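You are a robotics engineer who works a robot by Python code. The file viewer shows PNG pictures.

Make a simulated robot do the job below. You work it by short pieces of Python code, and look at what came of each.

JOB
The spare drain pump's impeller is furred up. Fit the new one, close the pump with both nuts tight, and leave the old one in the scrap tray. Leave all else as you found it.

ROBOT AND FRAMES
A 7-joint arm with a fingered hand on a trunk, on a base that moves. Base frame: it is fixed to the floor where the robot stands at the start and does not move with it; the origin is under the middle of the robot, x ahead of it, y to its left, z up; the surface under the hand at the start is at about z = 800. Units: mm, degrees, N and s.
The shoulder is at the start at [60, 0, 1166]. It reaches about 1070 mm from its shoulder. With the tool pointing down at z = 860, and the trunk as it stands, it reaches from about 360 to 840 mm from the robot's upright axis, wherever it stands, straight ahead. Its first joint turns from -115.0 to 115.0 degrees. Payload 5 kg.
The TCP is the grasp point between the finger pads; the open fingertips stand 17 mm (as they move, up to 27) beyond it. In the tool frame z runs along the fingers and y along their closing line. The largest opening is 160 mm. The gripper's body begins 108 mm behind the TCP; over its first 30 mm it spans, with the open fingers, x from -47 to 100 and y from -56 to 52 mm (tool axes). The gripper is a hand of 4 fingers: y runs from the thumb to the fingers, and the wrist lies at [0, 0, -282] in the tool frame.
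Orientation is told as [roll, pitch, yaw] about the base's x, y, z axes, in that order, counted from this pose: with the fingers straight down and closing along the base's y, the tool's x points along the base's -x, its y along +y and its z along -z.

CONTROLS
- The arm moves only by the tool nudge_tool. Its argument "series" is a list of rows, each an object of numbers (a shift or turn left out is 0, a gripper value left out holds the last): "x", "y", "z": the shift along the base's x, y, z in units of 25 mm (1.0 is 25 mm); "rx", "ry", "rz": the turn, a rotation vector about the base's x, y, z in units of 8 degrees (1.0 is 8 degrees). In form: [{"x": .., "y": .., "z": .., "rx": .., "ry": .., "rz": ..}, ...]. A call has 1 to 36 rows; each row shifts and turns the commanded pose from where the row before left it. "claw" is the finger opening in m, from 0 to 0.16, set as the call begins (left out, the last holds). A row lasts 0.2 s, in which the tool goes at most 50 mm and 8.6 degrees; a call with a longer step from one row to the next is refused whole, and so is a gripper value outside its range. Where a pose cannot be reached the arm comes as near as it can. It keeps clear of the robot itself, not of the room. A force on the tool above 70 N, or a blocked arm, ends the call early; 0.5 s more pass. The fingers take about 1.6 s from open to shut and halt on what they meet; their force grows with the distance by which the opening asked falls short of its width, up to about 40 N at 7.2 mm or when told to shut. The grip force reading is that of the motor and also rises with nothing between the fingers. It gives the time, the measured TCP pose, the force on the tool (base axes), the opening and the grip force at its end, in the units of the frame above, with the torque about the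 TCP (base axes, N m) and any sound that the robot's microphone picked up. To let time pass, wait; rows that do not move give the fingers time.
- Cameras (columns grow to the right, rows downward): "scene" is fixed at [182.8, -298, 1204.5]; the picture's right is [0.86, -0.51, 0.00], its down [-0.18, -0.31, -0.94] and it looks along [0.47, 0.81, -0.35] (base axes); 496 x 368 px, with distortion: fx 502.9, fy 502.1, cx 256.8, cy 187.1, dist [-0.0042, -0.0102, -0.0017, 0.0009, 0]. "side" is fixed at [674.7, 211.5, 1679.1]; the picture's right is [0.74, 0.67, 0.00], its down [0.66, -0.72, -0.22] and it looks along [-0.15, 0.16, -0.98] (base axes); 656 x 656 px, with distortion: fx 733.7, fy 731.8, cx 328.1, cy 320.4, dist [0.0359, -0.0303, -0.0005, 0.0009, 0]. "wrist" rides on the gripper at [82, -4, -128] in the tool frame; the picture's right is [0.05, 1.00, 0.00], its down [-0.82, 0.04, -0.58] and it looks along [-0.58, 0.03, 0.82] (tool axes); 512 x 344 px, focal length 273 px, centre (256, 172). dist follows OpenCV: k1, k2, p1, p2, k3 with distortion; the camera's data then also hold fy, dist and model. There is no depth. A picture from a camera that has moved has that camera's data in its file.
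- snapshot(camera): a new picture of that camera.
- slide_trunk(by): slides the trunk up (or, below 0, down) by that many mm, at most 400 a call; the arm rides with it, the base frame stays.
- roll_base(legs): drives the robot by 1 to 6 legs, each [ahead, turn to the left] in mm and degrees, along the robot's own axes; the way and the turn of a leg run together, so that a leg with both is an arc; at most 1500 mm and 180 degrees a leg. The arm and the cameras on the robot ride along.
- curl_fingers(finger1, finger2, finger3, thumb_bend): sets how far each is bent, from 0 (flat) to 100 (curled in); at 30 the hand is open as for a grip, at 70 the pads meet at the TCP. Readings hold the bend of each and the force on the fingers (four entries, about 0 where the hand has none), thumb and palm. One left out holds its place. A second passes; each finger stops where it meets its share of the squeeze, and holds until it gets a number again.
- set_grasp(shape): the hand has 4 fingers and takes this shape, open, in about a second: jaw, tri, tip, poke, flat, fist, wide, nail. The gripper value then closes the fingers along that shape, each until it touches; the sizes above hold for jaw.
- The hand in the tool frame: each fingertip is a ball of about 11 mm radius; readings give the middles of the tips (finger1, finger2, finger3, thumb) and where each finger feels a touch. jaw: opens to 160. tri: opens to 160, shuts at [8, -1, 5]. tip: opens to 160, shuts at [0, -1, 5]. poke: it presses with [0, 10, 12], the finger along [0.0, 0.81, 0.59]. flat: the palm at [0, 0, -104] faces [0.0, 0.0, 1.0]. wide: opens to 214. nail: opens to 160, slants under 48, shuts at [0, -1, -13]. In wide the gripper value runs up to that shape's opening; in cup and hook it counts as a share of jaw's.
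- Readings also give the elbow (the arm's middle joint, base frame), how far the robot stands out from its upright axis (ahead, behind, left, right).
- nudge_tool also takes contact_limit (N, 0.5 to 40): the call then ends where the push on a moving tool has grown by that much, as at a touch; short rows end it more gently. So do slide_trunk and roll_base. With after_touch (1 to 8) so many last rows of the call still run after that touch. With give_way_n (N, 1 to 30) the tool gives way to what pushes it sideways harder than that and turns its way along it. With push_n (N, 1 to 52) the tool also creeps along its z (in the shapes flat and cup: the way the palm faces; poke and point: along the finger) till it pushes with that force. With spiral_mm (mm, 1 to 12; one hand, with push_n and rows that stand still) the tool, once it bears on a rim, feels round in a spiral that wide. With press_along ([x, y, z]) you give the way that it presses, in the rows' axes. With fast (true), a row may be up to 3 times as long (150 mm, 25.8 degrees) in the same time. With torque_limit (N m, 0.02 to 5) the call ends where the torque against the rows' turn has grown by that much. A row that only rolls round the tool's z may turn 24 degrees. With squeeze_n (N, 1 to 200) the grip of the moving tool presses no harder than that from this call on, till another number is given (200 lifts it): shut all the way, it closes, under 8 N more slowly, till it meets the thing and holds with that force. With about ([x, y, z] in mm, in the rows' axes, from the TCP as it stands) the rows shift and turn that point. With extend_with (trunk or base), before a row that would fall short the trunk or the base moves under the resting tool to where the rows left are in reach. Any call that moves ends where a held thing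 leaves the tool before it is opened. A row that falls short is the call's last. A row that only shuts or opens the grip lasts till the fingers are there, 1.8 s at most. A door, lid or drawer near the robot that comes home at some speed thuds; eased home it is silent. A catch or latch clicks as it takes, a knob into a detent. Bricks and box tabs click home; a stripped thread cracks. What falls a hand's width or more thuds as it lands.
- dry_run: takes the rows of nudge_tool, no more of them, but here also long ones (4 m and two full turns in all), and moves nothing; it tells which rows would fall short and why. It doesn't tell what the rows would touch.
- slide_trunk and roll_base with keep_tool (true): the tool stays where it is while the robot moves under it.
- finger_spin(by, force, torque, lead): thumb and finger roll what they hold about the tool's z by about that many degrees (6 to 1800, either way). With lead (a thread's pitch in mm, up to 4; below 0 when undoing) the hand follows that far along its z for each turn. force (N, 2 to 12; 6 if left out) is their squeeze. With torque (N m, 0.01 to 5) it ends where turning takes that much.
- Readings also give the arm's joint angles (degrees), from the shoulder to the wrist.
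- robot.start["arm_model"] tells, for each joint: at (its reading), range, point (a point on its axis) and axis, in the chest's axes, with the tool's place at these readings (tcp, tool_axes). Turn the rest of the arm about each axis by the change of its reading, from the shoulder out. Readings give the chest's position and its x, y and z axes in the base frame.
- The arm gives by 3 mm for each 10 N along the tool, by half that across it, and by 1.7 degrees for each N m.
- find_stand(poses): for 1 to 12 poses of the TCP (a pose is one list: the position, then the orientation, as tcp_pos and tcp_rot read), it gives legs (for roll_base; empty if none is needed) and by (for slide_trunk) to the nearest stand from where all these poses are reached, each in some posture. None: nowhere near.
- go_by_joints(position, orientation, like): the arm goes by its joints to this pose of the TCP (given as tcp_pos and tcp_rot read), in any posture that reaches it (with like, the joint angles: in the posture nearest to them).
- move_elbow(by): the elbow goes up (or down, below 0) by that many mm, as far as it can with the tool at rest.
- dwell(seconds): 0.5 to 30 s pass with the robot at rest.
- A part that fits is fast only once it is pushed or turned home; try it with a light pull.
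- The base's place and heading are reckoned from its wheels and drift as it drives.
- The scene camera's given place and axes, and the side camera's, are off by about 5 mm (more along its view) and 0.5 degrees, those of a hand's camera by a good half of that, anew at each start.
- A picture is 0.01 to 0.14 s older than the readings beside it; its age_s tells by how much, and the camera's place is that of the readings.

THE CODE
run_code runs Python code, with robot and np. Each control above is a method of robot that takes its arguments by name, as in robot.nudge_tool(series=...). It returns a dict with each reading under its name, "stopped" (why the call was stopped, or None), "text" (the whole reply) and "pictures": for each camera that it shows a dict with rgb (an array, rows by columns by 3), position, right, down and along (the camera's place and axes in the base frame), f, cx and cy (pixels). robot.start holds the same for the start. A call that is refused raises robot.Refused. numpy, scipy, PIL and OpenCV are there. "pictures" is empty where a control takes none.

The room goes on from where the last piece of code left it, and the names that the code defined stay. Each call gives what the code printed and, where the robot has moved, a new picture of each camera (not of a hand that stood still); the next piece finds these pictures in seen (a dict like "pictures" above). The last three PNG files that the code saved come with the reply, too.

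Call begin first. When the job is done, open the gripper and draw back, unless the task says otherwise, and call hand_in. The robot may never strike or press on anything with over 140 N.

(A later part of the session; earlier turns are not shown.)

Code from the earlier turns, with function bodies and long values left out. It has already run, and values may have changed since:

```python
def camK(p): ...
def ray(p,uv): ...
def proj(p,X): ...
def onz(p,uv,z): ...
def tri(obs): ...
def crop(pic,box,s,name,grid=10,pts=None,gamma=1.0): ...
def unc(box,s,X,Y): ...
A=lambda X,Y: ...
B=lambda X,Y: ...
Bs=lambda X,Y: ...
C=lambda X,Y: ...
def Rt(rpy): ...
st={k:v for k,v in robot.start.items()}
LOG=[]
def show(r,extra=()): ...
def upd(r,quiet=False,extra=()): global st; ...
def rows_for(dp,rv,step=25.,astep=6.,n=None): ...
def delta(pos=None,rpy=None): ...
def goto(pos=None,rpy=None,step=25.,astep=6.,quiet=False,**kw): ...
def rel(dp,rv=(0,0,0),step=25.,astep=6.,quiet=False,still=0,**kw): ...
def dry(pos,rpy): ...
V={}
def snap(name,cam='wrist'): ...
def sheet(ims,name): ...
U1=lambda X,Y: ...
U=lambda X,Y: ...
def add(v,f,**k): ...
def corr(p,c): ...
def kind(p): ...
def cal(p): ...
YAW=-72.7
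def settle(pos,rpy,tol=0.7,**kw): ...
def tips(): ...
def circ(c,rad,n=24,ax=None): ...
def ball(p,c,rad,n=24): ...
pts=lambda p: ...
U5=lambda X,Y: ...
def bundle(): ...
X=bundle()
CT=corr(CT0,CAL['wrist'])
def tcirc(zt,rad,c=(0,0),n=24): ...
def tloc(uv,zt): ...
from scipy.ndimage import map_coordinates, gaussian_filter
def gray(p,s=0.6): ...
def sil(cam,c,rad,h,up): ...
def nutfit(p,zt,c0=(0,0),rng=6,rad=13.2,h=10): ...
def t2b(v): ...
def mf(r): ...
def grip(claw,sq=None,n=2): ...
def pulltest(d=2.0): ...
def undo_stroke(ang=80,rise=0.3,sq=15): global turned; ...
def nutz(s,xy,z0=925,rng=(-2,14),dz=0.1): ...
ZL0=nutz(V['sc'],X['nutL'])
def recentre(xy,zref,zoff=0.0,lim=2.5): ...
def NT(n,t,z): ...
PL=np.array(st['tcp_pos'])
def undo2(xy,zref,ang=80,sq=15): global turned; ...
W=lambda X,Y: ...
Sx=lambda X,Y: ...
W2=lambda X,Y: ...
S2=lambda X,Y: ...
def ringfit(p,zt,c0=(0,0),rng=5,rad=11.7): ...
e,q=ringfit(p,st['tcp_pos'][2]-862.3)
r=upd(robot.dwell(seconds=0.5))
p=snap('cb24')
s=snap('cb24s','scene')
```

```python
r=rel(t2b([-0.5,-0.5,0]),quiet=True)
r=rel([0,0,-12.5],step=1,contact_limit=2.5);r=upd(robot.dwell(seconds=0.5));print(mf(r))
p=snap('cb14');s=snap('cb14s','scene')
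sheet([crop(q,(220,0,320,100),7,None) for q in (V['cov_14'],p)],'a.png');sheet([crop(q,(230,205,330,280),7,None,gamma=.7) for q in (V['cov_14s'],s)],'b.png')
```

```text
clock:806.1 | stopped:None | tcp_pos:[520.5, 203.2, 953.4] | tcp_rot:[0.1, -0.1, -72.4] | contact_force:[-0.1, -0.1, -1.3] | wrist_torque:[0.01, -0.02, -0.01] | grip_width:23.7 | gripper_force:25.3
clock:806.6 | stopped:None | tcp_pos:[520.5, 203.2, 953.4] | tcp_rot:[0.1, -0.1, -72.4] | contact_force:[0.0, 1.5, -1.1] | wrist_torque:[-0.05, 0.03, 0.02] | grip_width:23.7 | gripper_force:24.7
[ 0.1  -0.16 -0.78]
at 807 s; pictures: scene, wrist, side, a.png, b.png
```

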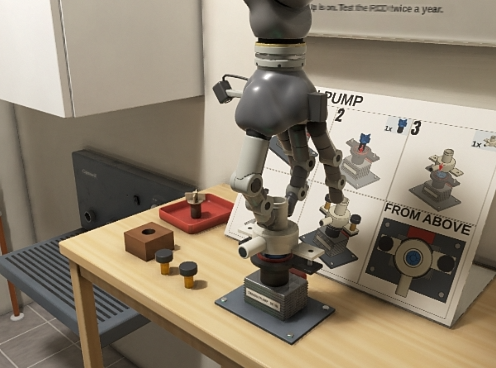

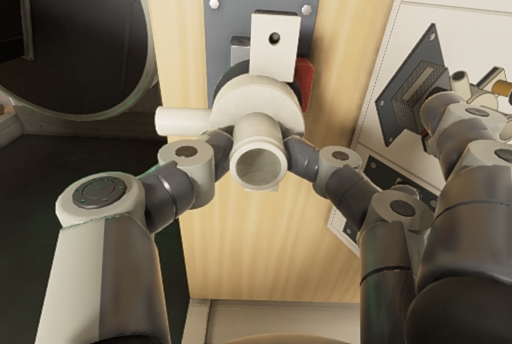

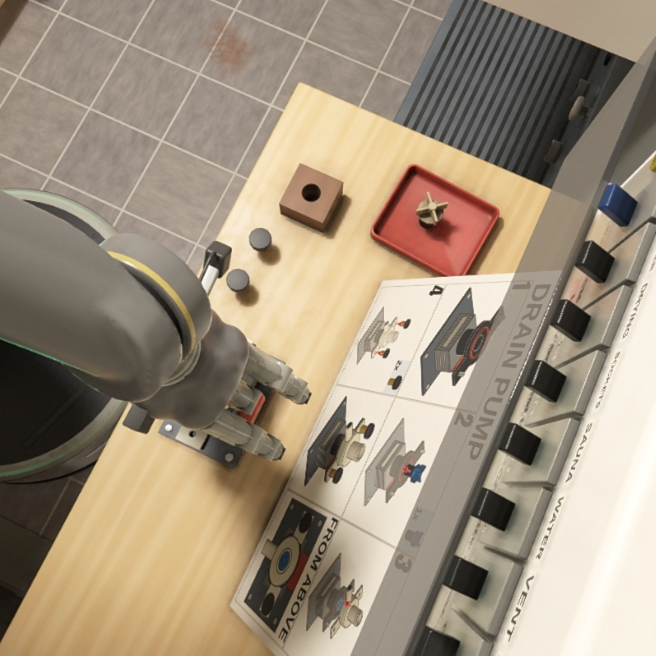

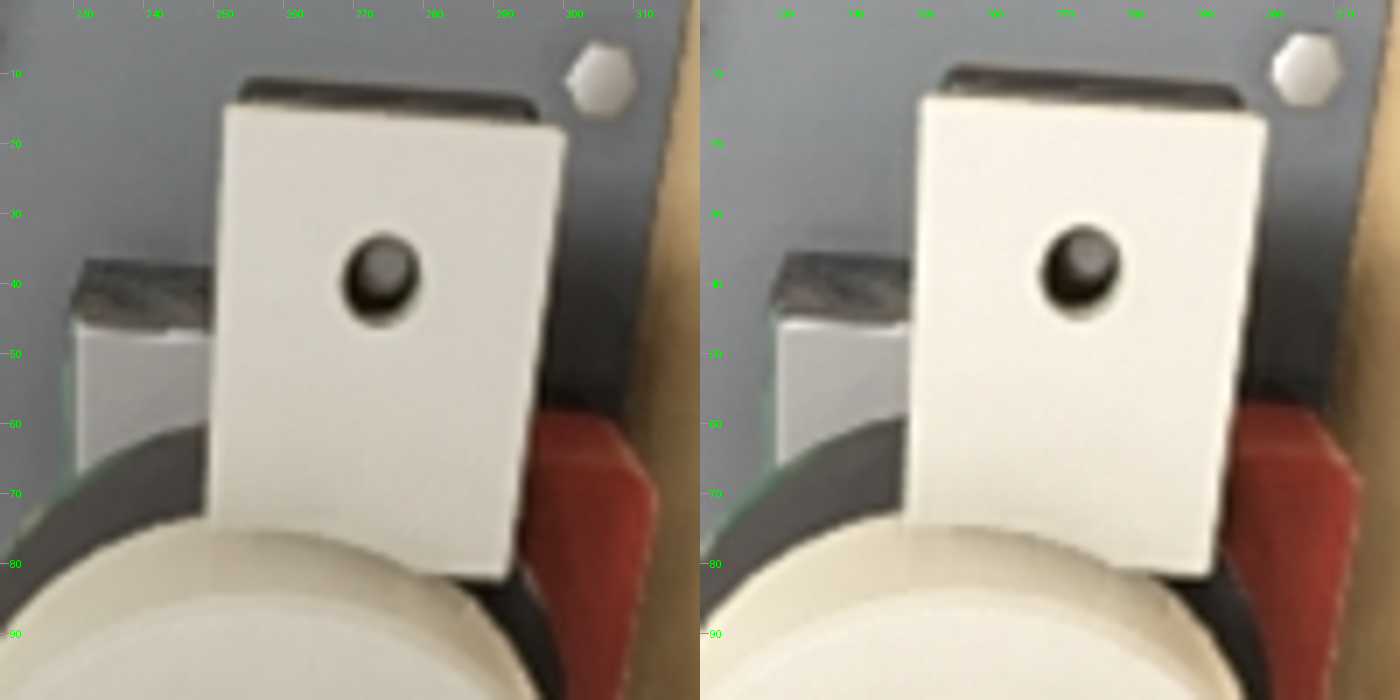

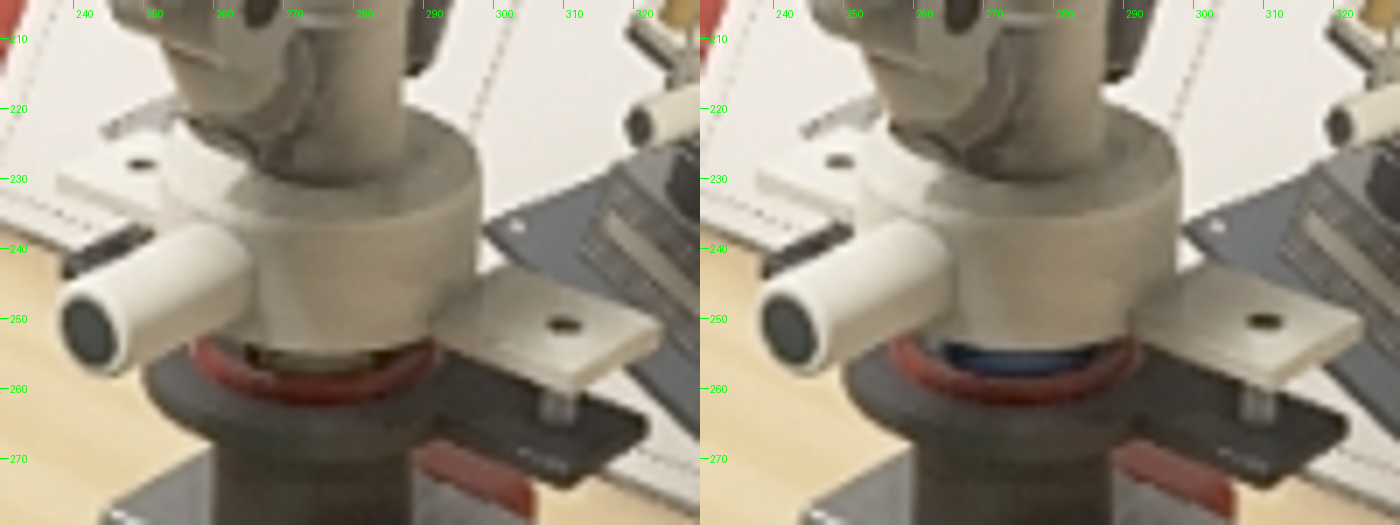

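```python
r=rel(t2b([0.2,0.25,0]),quiet=True)
r=rel([0,0,-18],step=0.6,contact_limit=4);r=upd(robot.dwell(seconds=0.5));print(mf(r))
p=snap('cb0');s=snap('cb0s','scene')
sheet([crop(q,(220,0,320,100),7,None) for q in (V['cov_grip'],p)],'a.png');sheet([crop(q,(230,205,330,280),7,None,gamma=.7) for q in (V['cov_grip_s'],s)],'b.png')
```

```text
clock:813.1 | stopped:None | tcp_pos:[519.3, 203.8, 938.2] | tcp_rot:[0.2, -0.1, -72.4] | contact_force:[-1.1, -0.5, 2.7] | wrist_torque:[0.0, -0.07, 0.01] | grip_width:24.3 | gripper_force:24.8
clock:813.6 | stopped:None | tcp_pos:[519.3, 203.7, 938.1] | tcp_rot:[0.2, -0.1, -72.4] | contact_force:[0.2, 0.0, 2.7] | wrist_torque:[0.0, -0.02, -0.01] | grip_width:24.3 | gripper_force:25.1
[-0.69 -0.42  2.84]
at 814 s; pictures: scene, wrist, side, a.png, b.png
```

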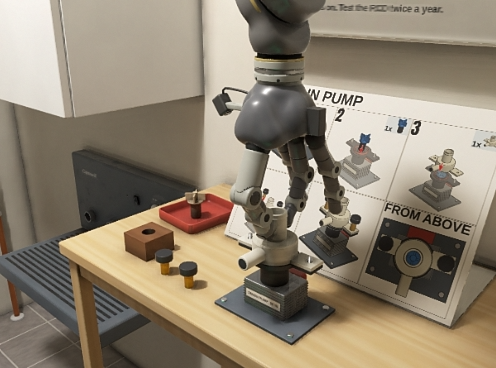

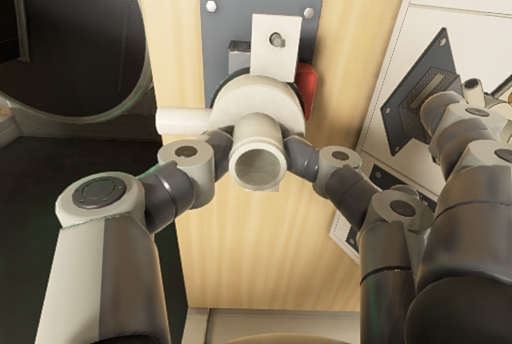

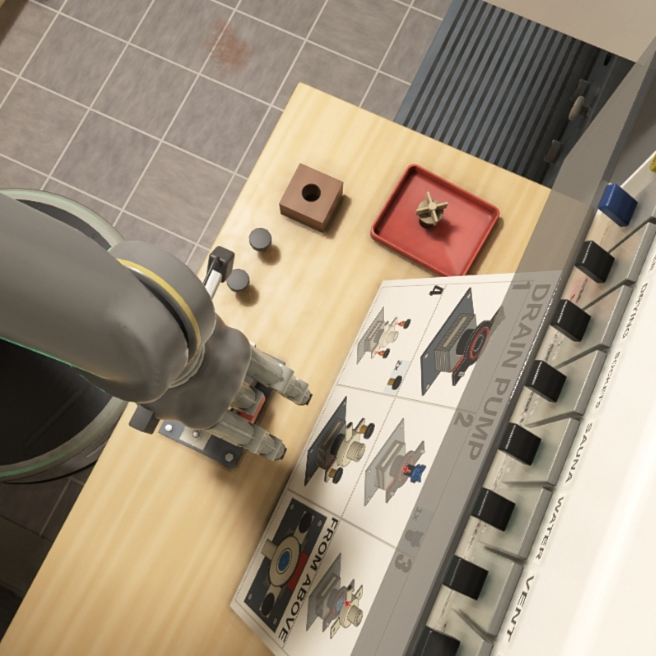

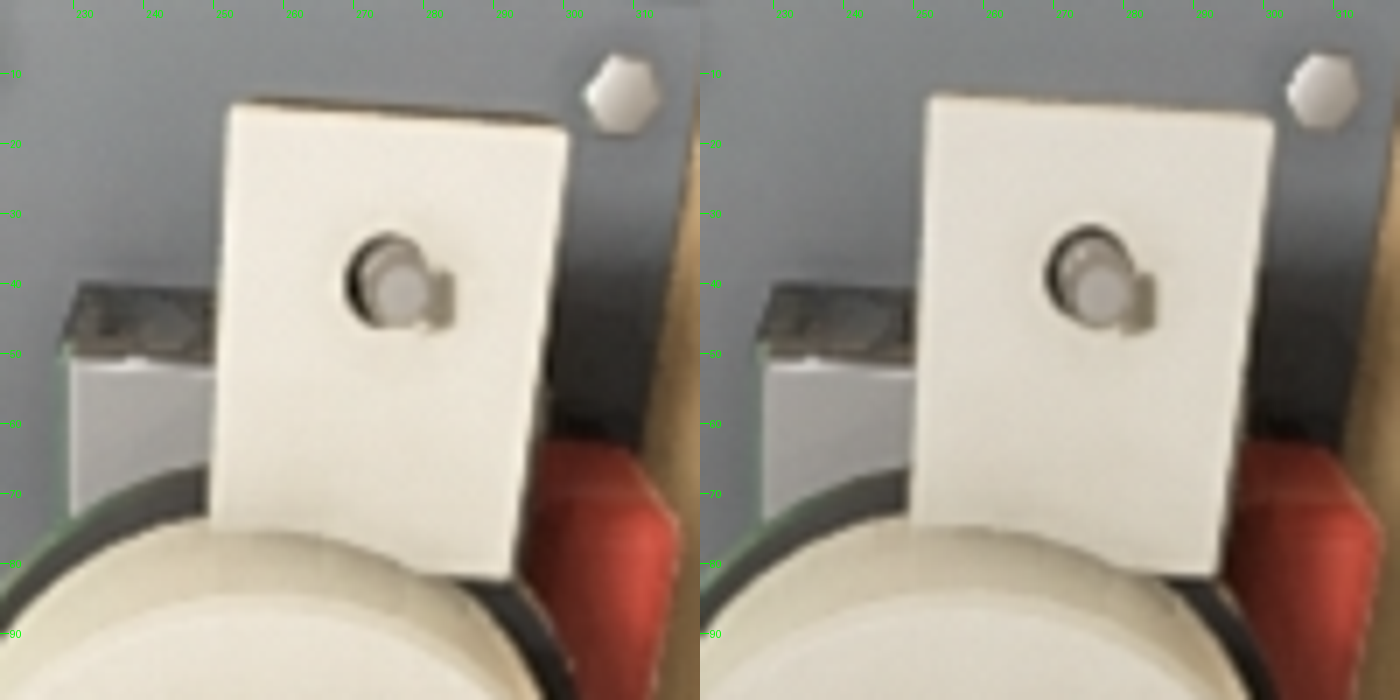

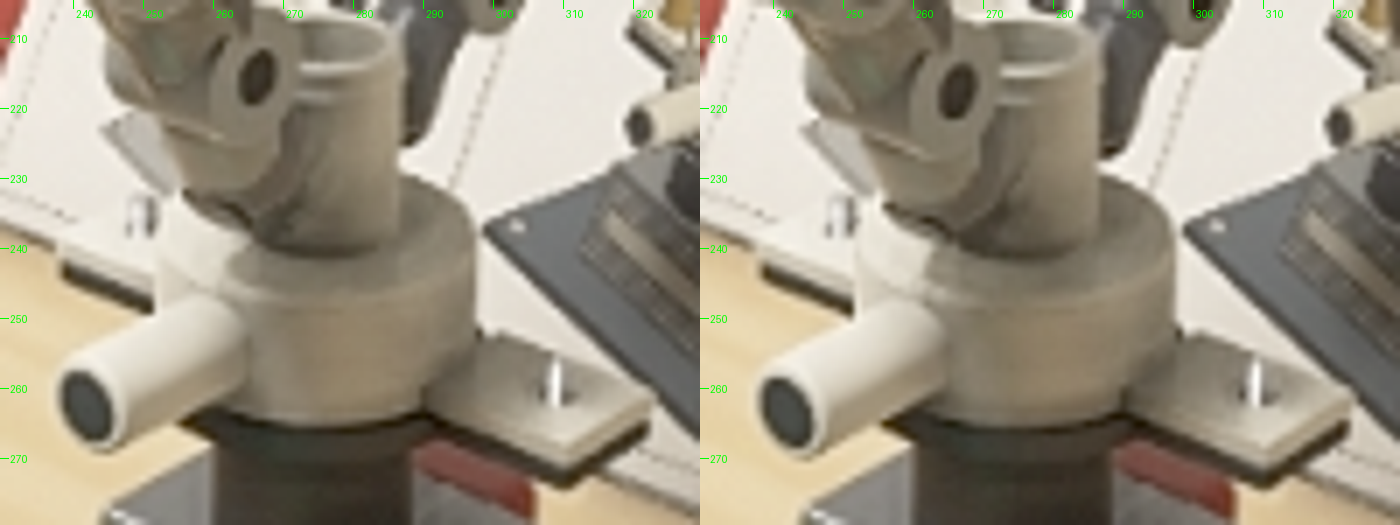

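```python
r=rel([0,0,1.0],still=2,quiet=True)
grip(0.032,n=3);grip(0.048,n=3)
r=rel([0,0,50],step=8)
def picknut(P):
    r=goto([P[0],P[1],990],[0,0,YAW],step=18)
    r=goto([P[0],P[1],865],[0,0,YAW],step=14);r=rel([0,0,0],still=2,quiet=True)
    p=snap('t');e,q=nutfit(p,st['tcp_pos'][2]-833.0);print(e,q)
    r=rel(t2b([e[0],e[1],0]),quiet=True)
    r=rel([0,0,833-st['tcp_pos'][2]],step=4,contact_limit=4);r=upd(robot.dwell(seconds=0.5))
    p=snap('t');e,q=nutfit(p,0);print(e,q)
    return p,e
p,e=picknut(PL)
crop(p,(200,100,320,200),6,'a.png',pts=sil(CT,e,13.2,10,[0,0,-1])[0]);crop(snap('t2','scene'),(150,235,230,300),9,'b.png')
```

```text
clock:819.0 | stopped:None | tcp_pos:[519.2, 203.1, 988.5] | tcp_rot:[0.2, 0.0, -72.4] | contact_force:[-0.8, 0.2, 0.5] | wrist_torque:[-0.03, 0.01, -0.01] | grip_width:47.4 | gripper_force:0.1
clock:821.1 | stopped:None | tcp_pos:[441.1, 315.6, 989.0] | tcp_rot:[0.1, -0.1, -72.4] | contact_force:[0.6, -0.7, 0.0] | wrist_torque:[-0.03, 0.02, -0.01] | grip_width:47.4 | gripper_force:0.0
clock:823.3 | stopped:None | tcp_pos:[441.1, 314.8, 865.1] | tcp_rot:[0.0, -0.1, -72.9] | contact_force:[-0.9, -0.6, 0.4] | wrist_torque:[0.06, -0.01, 0.02] | grip_width:47.4 | gripper_force:0.1
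[ 0.45 -0.45 32.2 ] 0.16
clock:826.4 | stopped:None | tcp_pos:[440.6, 316.1, 833.9] | tcp_rot:[0.0, -0.1, -72.9] | contact_force:[-0.7, 0.1, -0.3] | wrist_torque:[-0.01, 0.01, 0.01] | grip_width:47.4 | gripper_force:0.0
clock:826.9 | stopped:None | tcp_pos:[440.5, 316.1, 834.1] | tcp_rot:[0.1, -0.1, -72.9] | contact_force:[0.8, 0.3, -1.2] | wrist_torque:[0.0, 0.01, 0.02] | grip_width:47.4 | gripper_force:0.2
[ 0.45 -0.15  0.  ] 0.27
at 827 s; pictures: scene, wrist, side, a.png, b.png
```

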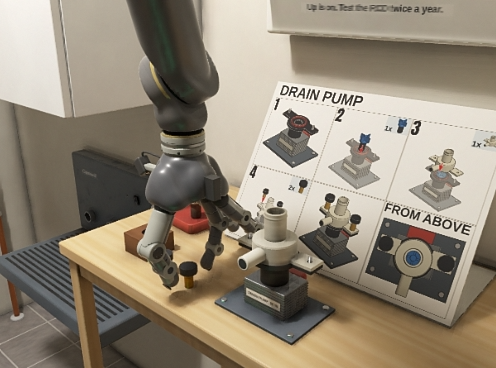

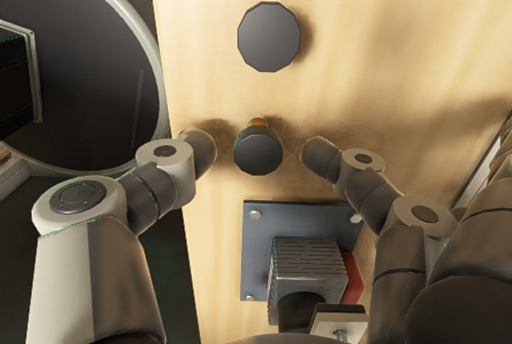

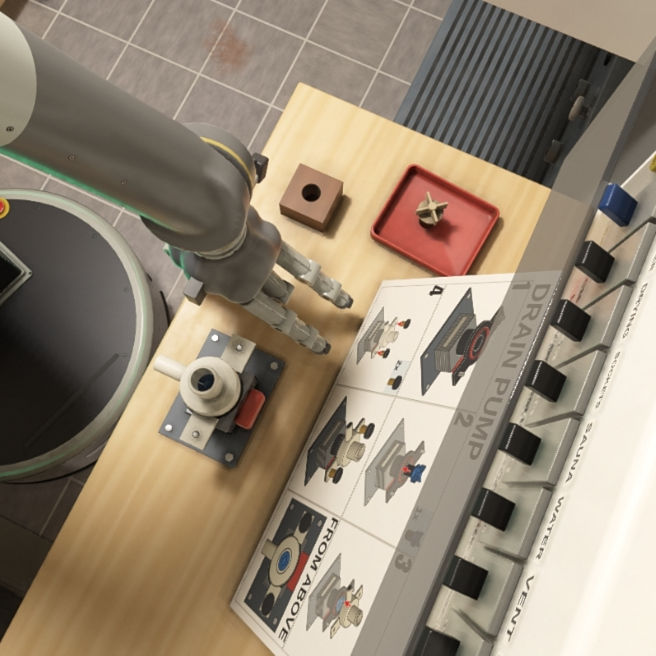

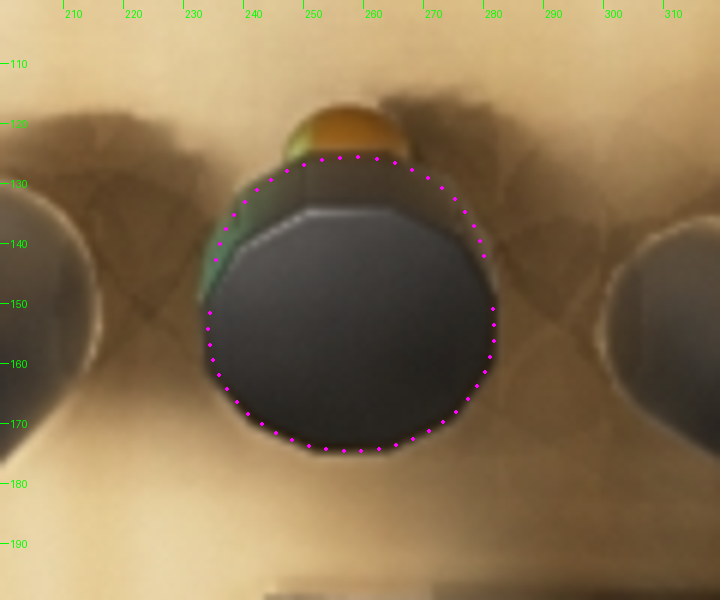

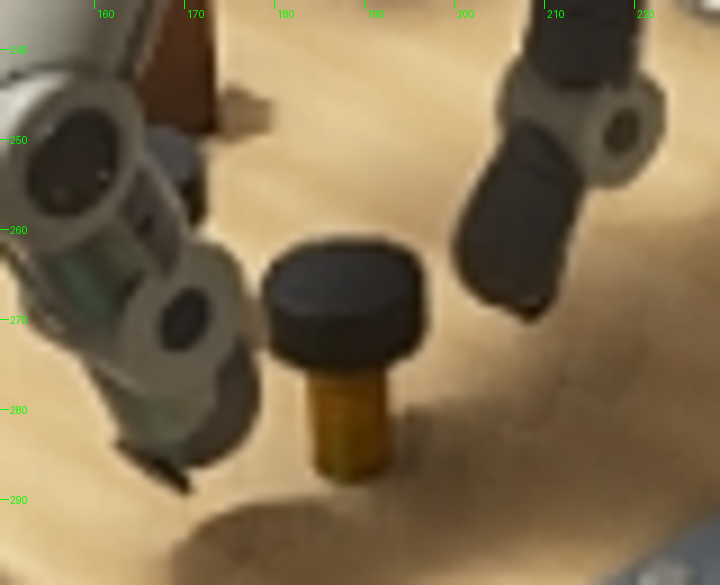

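```python
r=rel([0,0,-0.6],quiet=True,still=1)
r=grip(0.0,15,4);r=upd(robot.dwell(seconds=0.6),extra=['finger forces','touch']);print(mf(r))
r=rel([0,0,10],step=2,contact_limit=5)
r=goto([441,315,975],step=12)
r=goto([511.8,255.8,975],[0,0,YAW],step=10)
r=goto([511.8,255.8,950],step=5);r=upd(robot.dwell(seconds=0.5))
p=snap('a1');s=snap('a1s','scene');zt=st['tcp_pos'][2]-899
crop(p,(230,90,290,150),12,'a.png',pts=np.vstack([tcirc(zt,3),tcirc(33,6.5)]));crop(s,(230,195,275,250),14,'b.png',gamma=.8)
```

```text
clock:830.2 | stopped:None | tcp_pos:[441.4, 316.1, 832.9] | tcp_rot:[0.1, -0.1, -72.9] | contact_force:[1.3, -0.4, 0.8] | wrist_torque:[0.01, -0.02, -0.01] | grip_width:24.4 | gripper_force:15.0 | finger forces:[0.0, 13.1, 0.1, 0.1, 13.1, 0.1] | touch:[None, [0.3, 11.8, 5.6], None, [1.0, -16.3, 4.4]]
[-0.08 -0.27  0.2 ]
clock:831.6 | stopped:None | tcp_pos:[440.2, 315.0, 842.6] | tcp_rot:[0.1, -0.1, -72.9] | contact_force:[0.4, -0.5, 0.0] | wrist_torque:[0.0, 0.0, -0.02] | grip_width:24.4 | gripper_force:15.0
clock:834.5 | stopped:None | tcp_pos:[441.9, 315.9, 974.1] | tcp_rot:[-0.1, 0.3, -73.0] | contact_force:[0.0, -0.4, -0.5] | wrist_torque:[-0.02, 0.04, 0.0] | grip_width:24.4 | gripper_force:14.7
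clock:836.8 | stopped:None | tcp_pos:[511.4, 255.0, 974.3] | tcp_rot:[0.0, 0.1, -72.8] | contact_force:[0.5, 0.2, 0.2] | wrist_torque:[0.0, 0.07, 0.02] | grip_width:24.4 | gripper_force:14.4
clock:838.3 | stopped:None | tcp_pos:[511.8, 256.5, 950.8] | tcp_rot:[0.0, 0.0, -72.8] | contact_force:[-0.6, 0.5, 0.7] | wrist_torque:[-0.03, 0.0, -0.01] | grip_width:24.4 | gripper_force:14.7
clock:838.8 | stopped:None | tcp_pos:[512.0, 256.5, 950.9] | tcp_rot:[0.0, 0.0, -72.8] | contact_force:[0.2, 0.5, -0.5] | wrist_torque:[-0.01, -0.05, 0.0] | grip_width:24.4 | gripper_force:14.6
at 839 s; pictures: scene, wrist, side, a.png, b.png
```

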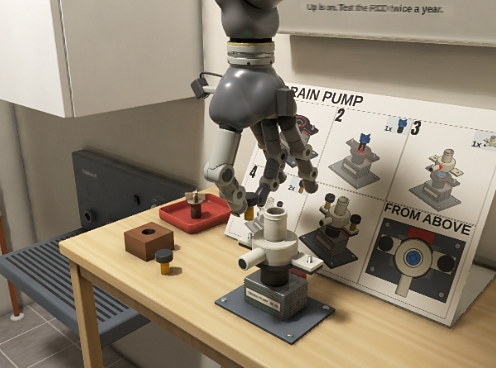

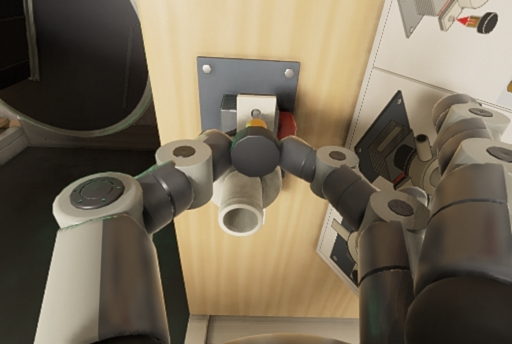

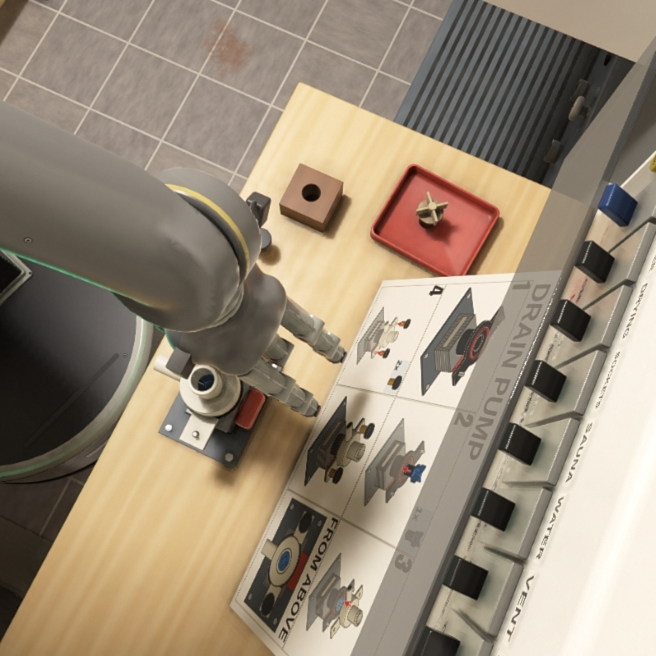

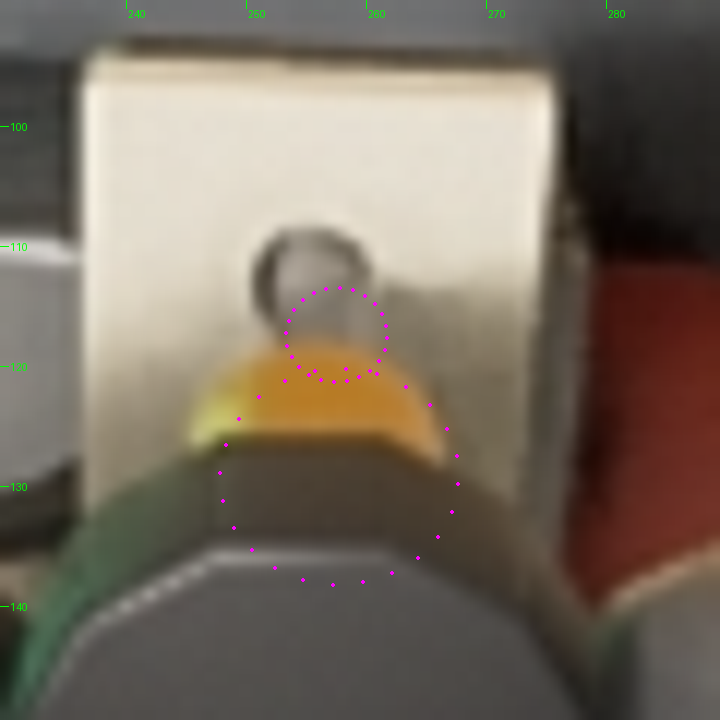

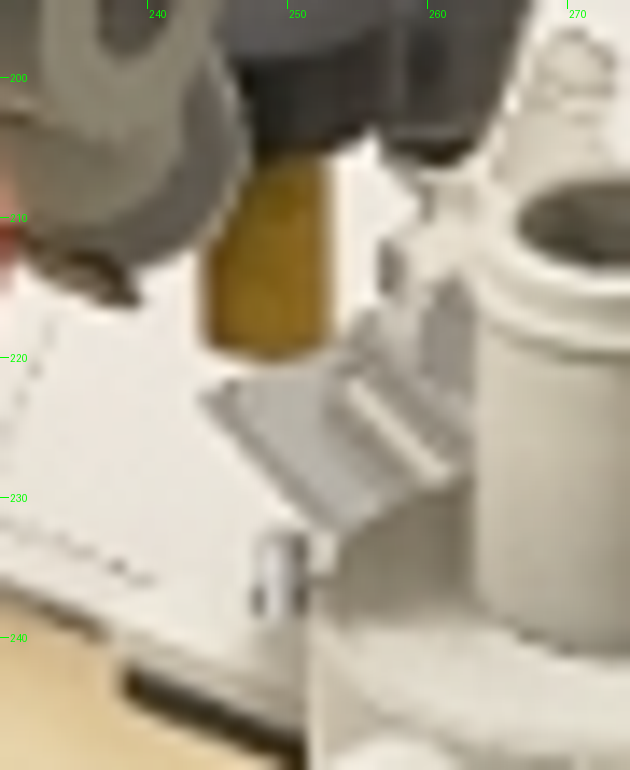

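```python
r=rel(t2b([-1.3,0.2,0]),quiet=True)
r=rel([0,0,-13],step=2,contact_limit=2);r=upd(robot.dwell(seconds=0.5))
p=snap('a2');s=snap('a2s','scene');zt=st['tcp_pos'][2]-899
crop(p,(230,90,290,150),12,'a.png',pts=np.vstack([tcirc(zt,3)]));sheet([crop(q,(235,210,265,250),20,None,gamma=.8,grid=5) for q in (V['s6'],s)],'b.png')
```

```text
clock:841.1 | stopped:None | tcp_pos:[513.5, 255.9, 938.8] | tcp_rot:[0.0, 0.0, -72.8] | contact_force:[-0.5, -0.1, -0.7] | wrist_torque:[0.06, -0.01, 0.0] | grip_width:24.4 | gripper_force:15.0
clock:841.6 | stopped:None | tcp_pos:[513.6, 256.0, 938.5] | tcp_rot:[0.0, 0.0, -72.8] | contact_force:[-0.2, 0.4, 0.2] | wrist_torque:[0.01, 0.0, -0.01] | grip_width:24.4 | gripper_force:14.7
at 842 s; pictures: scene, wrist, side, a.png, b.png
```

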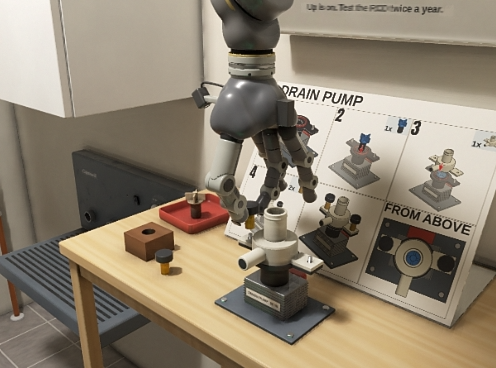

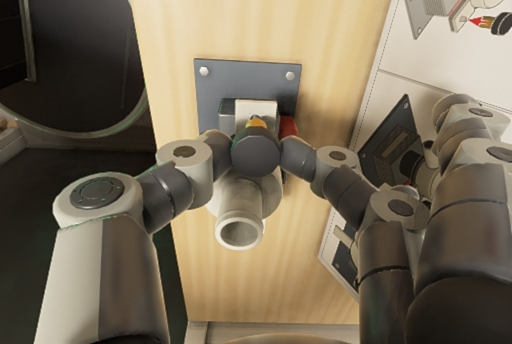

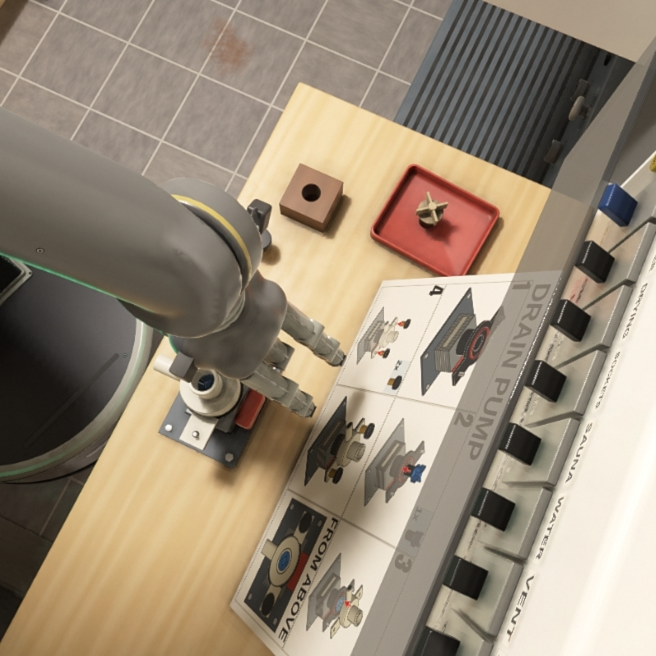

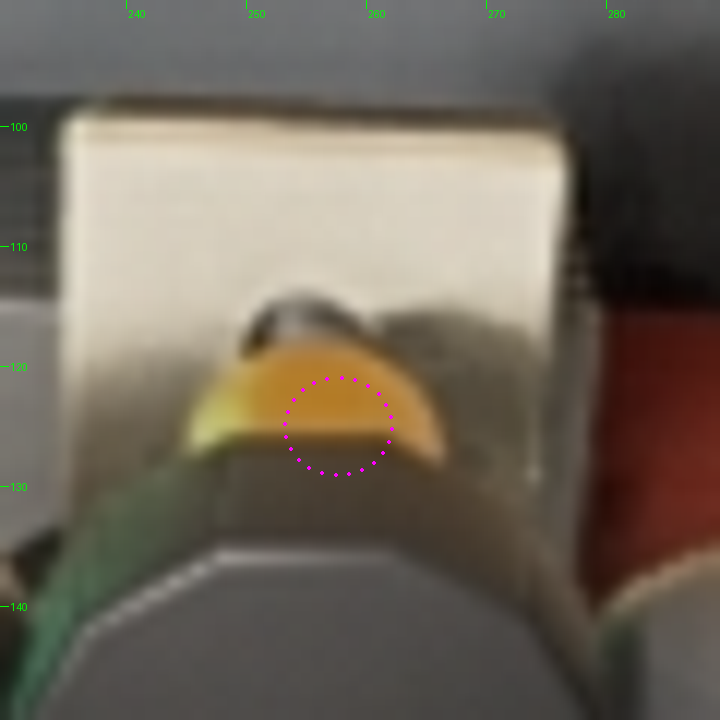

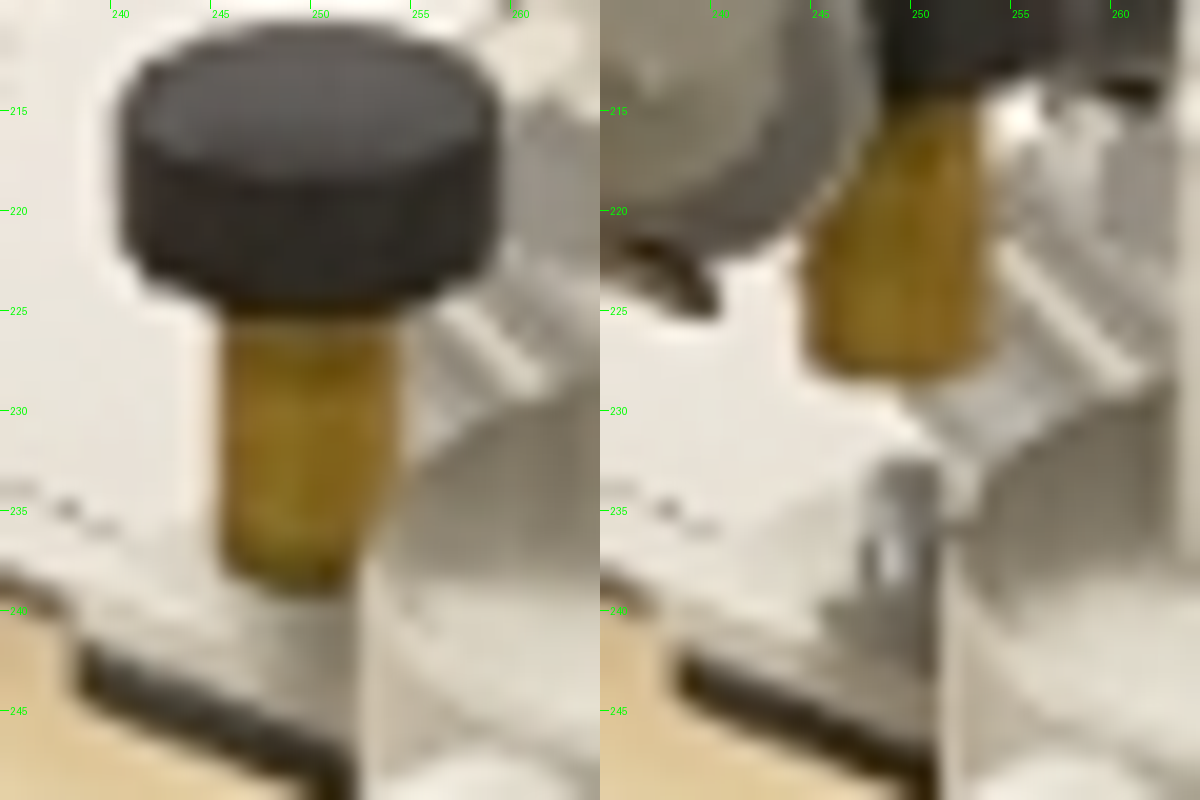

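```python
r=rel(t2b([-0.9,-0.3,0]),quiet=True)
r=rel([0,0,-12],step=0.5,contact_limit=2.5);r=upd(robot.dwell(seconds=0.5));print(mf(r))
p=snap('a3');s=snap('a3s','scene');print(nutfit(p,0))
crop(p,(220,100,300,190),8,'a.png');sheet([crop(q,(235,205,265,250),18,None,gamma=.8,grid=5) for q in (V['s6'],s)],'b.png')
```

```text
clock:847.2 | stopped:stopped in row 23: the force on the tool changed by as much as was asked; the commanded pose now lies on the row's line, as far along as the tool got | tcp_pos:[513.1, 254.8, 926.0] | tcp_rot:[0.1, 0.0, -72.8] | contact_force:[2.0, -0.2, 0.7] | wrist_torque:[0.0, 0.0, -0.04] | grip_width:24.0 | gripper_force:14.9
clock:847.7 | stopped:None | tcp_pos:[513.1, 254.8, 926.0] | tcp_rot:[0.1, 0.0, -72.8] | contact_force:[1.3, -0.2, 0.4] | wrist_torque:[-0.01, -0.04, 0.0] | grip_width:24.0 | gripper_force:14.4
[ 1.69 -0.18  0.01]
(array([0.75, 0.75, 0.  ]), np.float64(0.08))
at 848 s; pictures: scene, wrist, side, a.png, b.png
```

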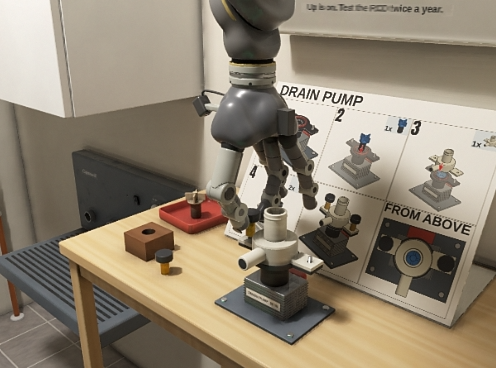

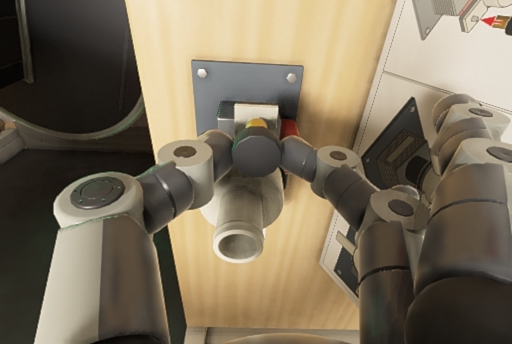

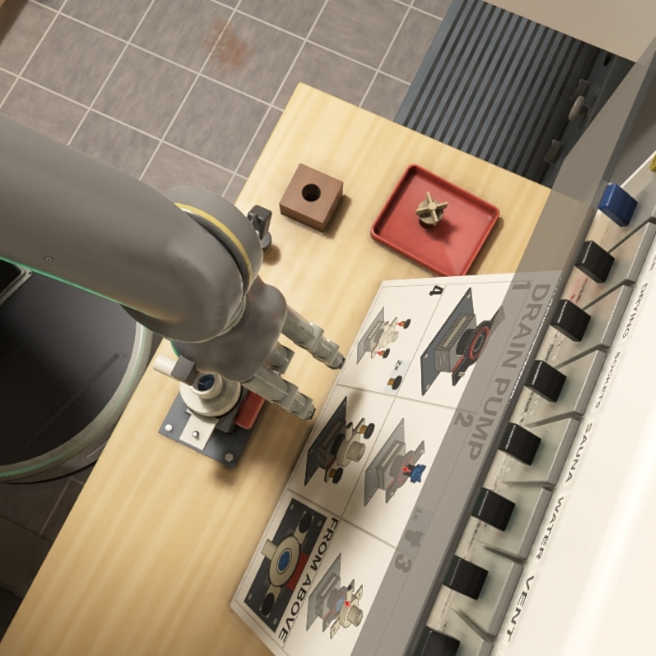

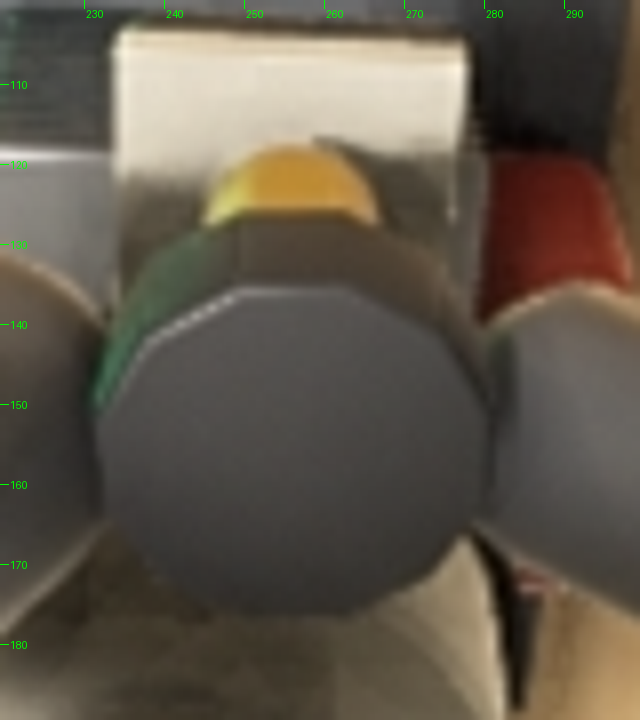

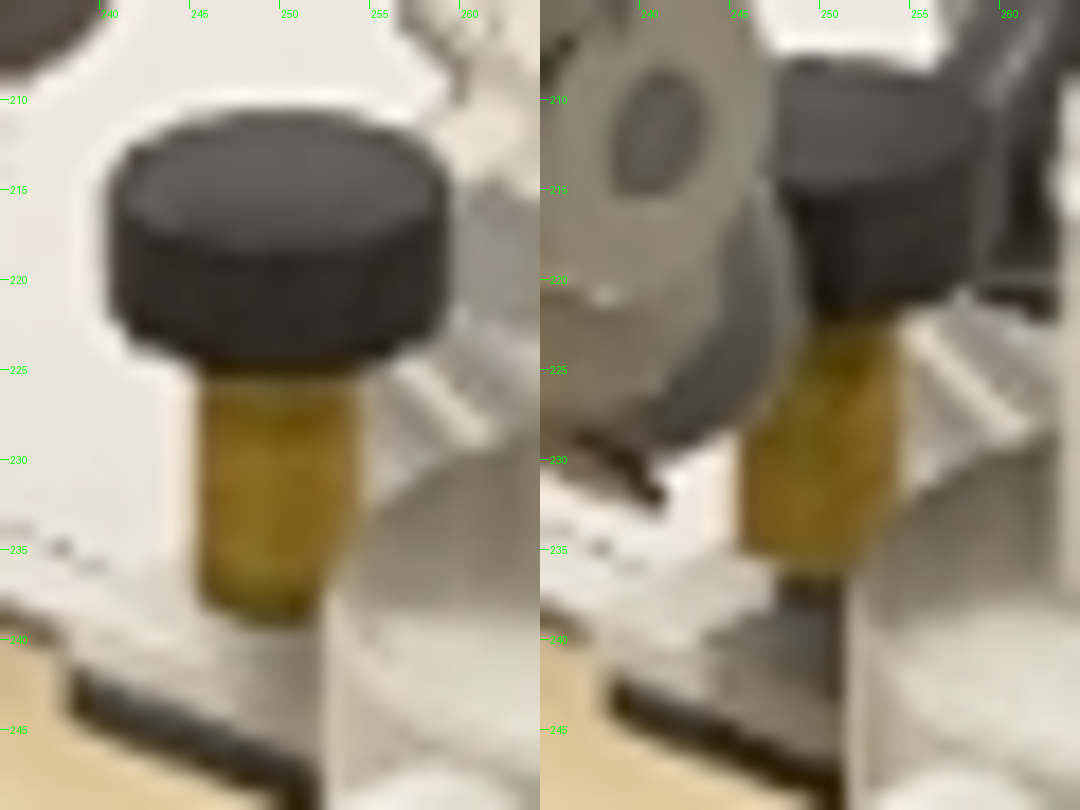

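```python
ab=lambda:list(t2b([0,-1.0,0]))
r=rel([0.25,0,-1.0],still=3);print(mf(r))
r=rel([0,0,0],[0,0,33],astep=5,still=3,about=ab());print(mf(r))
for i in range(4):
    r=rel([0,0,-0.1],[0,0,-20],astep=5,still=3,about=ab(),torque_limit=0.25);print(mf(r))
    if r['stopped']:break
s=snap('a4s','scene');print(nutz(s,X['nutL'])-ZL0)
f=pulltest(3.0);print('pull',f)
s2=snap('t','scene');print(nutz(s2,X['nutL'])-ZL0)
r=rel([0,0,-2],still=3);print(mf(r))
sheet([crop(q,(230,200,270,250),12,None,gamma=.8,grid=5) for q in (V['s6'],s,s2)],'b.png')
```

```text
clock:848.6 | stopped:None | tcp_pos:[513.0, 254.9, 925.8] | tcp_rot:[0.1, 0.0, -72.8] | contact_force:[2.9, -1.0, 1.8] | wrist_torque:[-0.01, 0.0, -0.02] | grip_width:24.3 | gripper_force:14.6
[ 1.83 -0.99  1.37]
clock:850.7 | stopped:None | tcp_pos:[514.8, 252.9, 927.4] | tcp_rot:[0.2, 0.0, -40.4] | contact_force:[7.1, -4.4, 1.8] | wrist_torque:[0.01, 0.05, -0.38] | grip_width:23.9 | gripper_force:15.3
[ 5.61 -3.06  1.95]
clock:852.3 | stopped:None | tcp_pos:[515.2, 252.6, 927.4] | tcp_rot:[0.1, -0.2, -59.6] | contact_force:[4.8, -5.6, 0.3] | wrist_torque:[-0.03, -0.09, 0.02] | grip_width:23.7 | gripper_force:15.0
[ 4.26 -5.66  2.14]
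clock:853.8 | stopped:None | tcp_pos:[513.8, 251.8, 926.2] | tcp_rot:[0.1, -0.4, -79.3] | contact_force:[1.9, -5.7, 1.7] | wrist_torque:[-0.01, -0.02, 0.01] | grip_width:23.8 | gripper_force:14.9
[ 1.32 -5.95  1.39]
clock:855.3 | stopped:None | tcp_pos:[511.9, 251.6, 926.9] | tcp_rot:[0.1, -0.6, -99.2] | contact_force:[-2.8, -5.9, 3.3] | wrist_torque:[-0.04, 0.02, 0.04] | grip_width:23.8 | gripper_force:14.9
[-2.33 -6.41  3.6 ]
clock:856.8 | stopped:None | tcp_pos:[510.3, 251.1, 926.3] | tcp_rot:[-0.2, -0.2, -119.5] | contact_force:[-4.4, -4.8, 2.3] | wrist_torque:[-0.01, 0.03, 0.06] | grip_width:23.7 | gripper_force:15.0
[-4.13 -5.76  2.42]
4.5
pull [-4.18 -5.22 -2.73]
4.5
clock:858.8 | stopped:None | tcp_pos:[510.4, 251.0, 926.3] | tcp_rot:[-0.3, -0.2, -119.5] | contact_force:[-4.4, -4.8, 2.3] | wrist_torque:[-0.06, 0.08, 0.05] | grip_width:23.6 | gripper_force:15.2
[-4.82 -5.21  1.35]
at 859 s; pictures: scene, wrist, side, b.png
```

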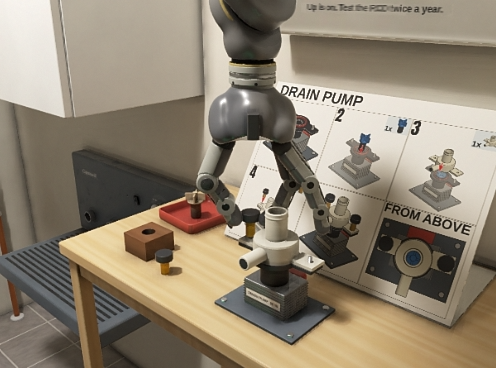

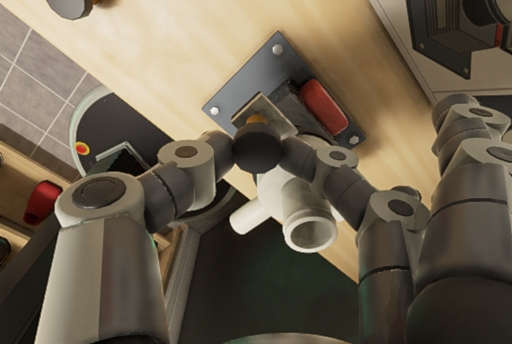

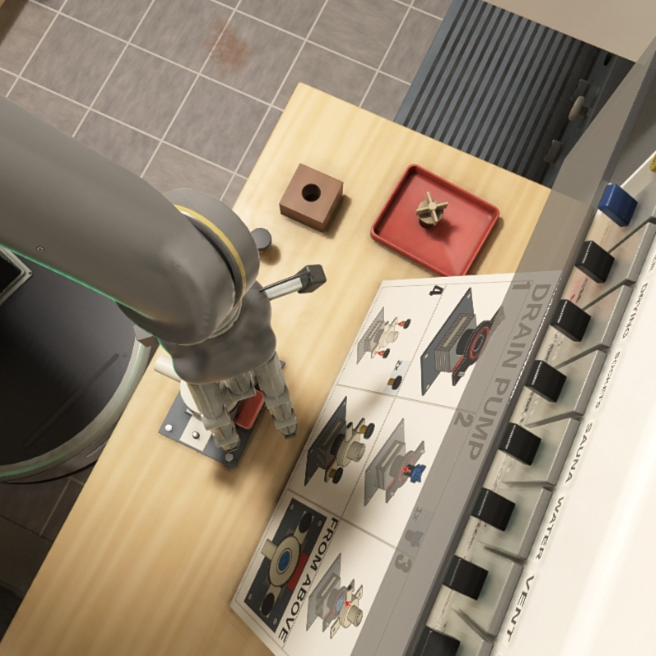

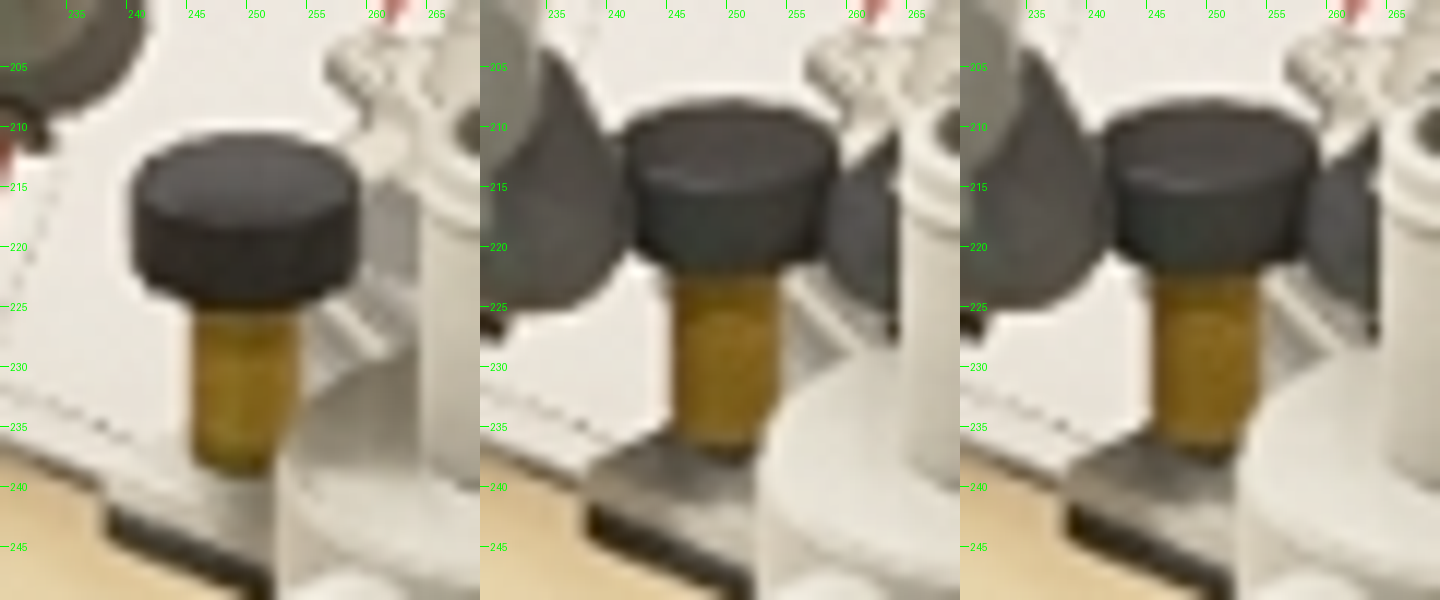

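```python
KNOWN={'clock','tcp_pos','tcp_rot','contact_force','mean force','wrist_torque','grip_width','gripper_force','shape','bend','finger forces','fingertips','touch','joint angles','elbow','trunk travel left (down, up)','robot x, y, heading','stands out','chest position','chest axes','stopped','text','pictures',"joints allow a turn about the tool's z of"}
def upd(r,quiet=False,extra=()):
    global st
    st=r;LOG.append(r['text'])
    if not quiet: show(r,extra)
    for k in r:
        if k not in KNOWN: print('  NEW',k,r[k])
    for l in r['text'].split('\n'):
        if any(w in l.lower() for w in('sound','crack','click','thud','heard')): print('  TEXT',l)
    return r
grip(0.042,n=3)
p=snap('t');e,q=nutfit(p,-3);print(e,q,t2b(e))
r=rel(t2b([e[0],e[1],0])+[0,0,3],still=2)
done=80
def do2(xy,zref,ang=80,sq=15,tl=0.15):
    # starts and ends open at the clockwise end
    global done
    info=recentre(xy,zref)
    r=rel([0,0,0],[0,0,ang],astep=16,quiet=True,still=1)
    if r['stopped']: show(r);return None
    y0=st['tcp_rot'][2]
    r=grip(0.0,sq,3); w=r['grip_width']
    r=rel([0,0,-0.2],[0,0,-ang],astep=5,quiet=True,still=3,torque_limit=tl);a=y0-st['tcp_rot'][2];done+=a
    print(round(done),'h',info[0],info[1],'w',w,st['tcp_pos'],st['tcp_rot'][2],'F',mf(r),'tq',r['wrist_torque'][2],r['stopped'])
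    if r['stopped']: return True
    grip(0.040)
    return False
for i in range(10):
    fr=do2(X['nutL'],ZL0)
    if fr is None or fr: break
s=snap('t2','scene');print(nutz(s,X['nutL'])-ZL0)
sheet([crop(q,(230,200,270,250),12,None,gamma=.8,grid=5) for q in (V['s6'],s)],'b.png')
```

```text
[ 3.9  -0.45 -3.  ] 0.36 [1.54 3.62 2.99]
clock:862.0 | stopped:None | tcp_pos:[515.2, 257.2, 930.5] | tcp_rot:[-0.3, -0.2, -119.5] | contact_force:[0.6, 0.1, 0.5] | wrist_torque:[0.0, 0.01, 0.0] | grip_width:41.7 | gripper_force:0.1
160 h 4.6 [-2.25 -1.95] w 25.0 [511.3, 254.0, 929.6] -119.8 F [-2.27 -2.62 -0.2 ] tq 0.01 None
240 h 4.4 [-1.8  -0.75] w 24.4 [511.9, 255.9, 929.7] -119.3 F [-1.23 -0.09  0.04] tq 0.0 None
320 h 4.3 [-0.9  0. ] w 23.1 [511.6, 255.1, 928.7] -119.4 F [-2.5   0.33  0.13] tq 0.05 None
400 h 4.1 [-0.45 -0.3 ] w 23.6 [510.1, 255.8, 928.7] -119.2 F [-1.29 -0.1   0.18] tq 0.03 None
480 h 3.8 [0. 0.] w 24.3 [510.5, 256.1, 928.5] -119.8 F [ 0.72  3.02 -0.11] tq 0.04 None
560 h 3.7 [0.3 0. ] w 24.2 [511.1, 256.3, 929.7] -119.5 F [-0.91  0.1  -0.02] tq 0.04 None
640 h 3.3 [0. 0.] w 23.1 [511.1, 256.7, 929.1] -119.4 F [-0.41 -0.06  0.2 ] tq 0.01 None
720 h 3.2 [-0.45  0.15] w 23.1 [511.8, 255.4, 928.2] -119.3 F [-0.73  0.44 -0.15] tq 0.02 None
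800 h 2.9 [-0.15  0.3 ] w 22.6 [511.1, 255.8, 927.8] -119.4 F [0.3  3.14 0.2 ] tq 0.0 None
881 h 2.8 [-0.3  -0.15] w 24.6 [509.5, 256.7, 927.3] -119.7 F [-3.15  1.13  0.09] tq 0.03 None
2.699999999999932
at 960 s; pictures: scene, wrist, side, b.png
```

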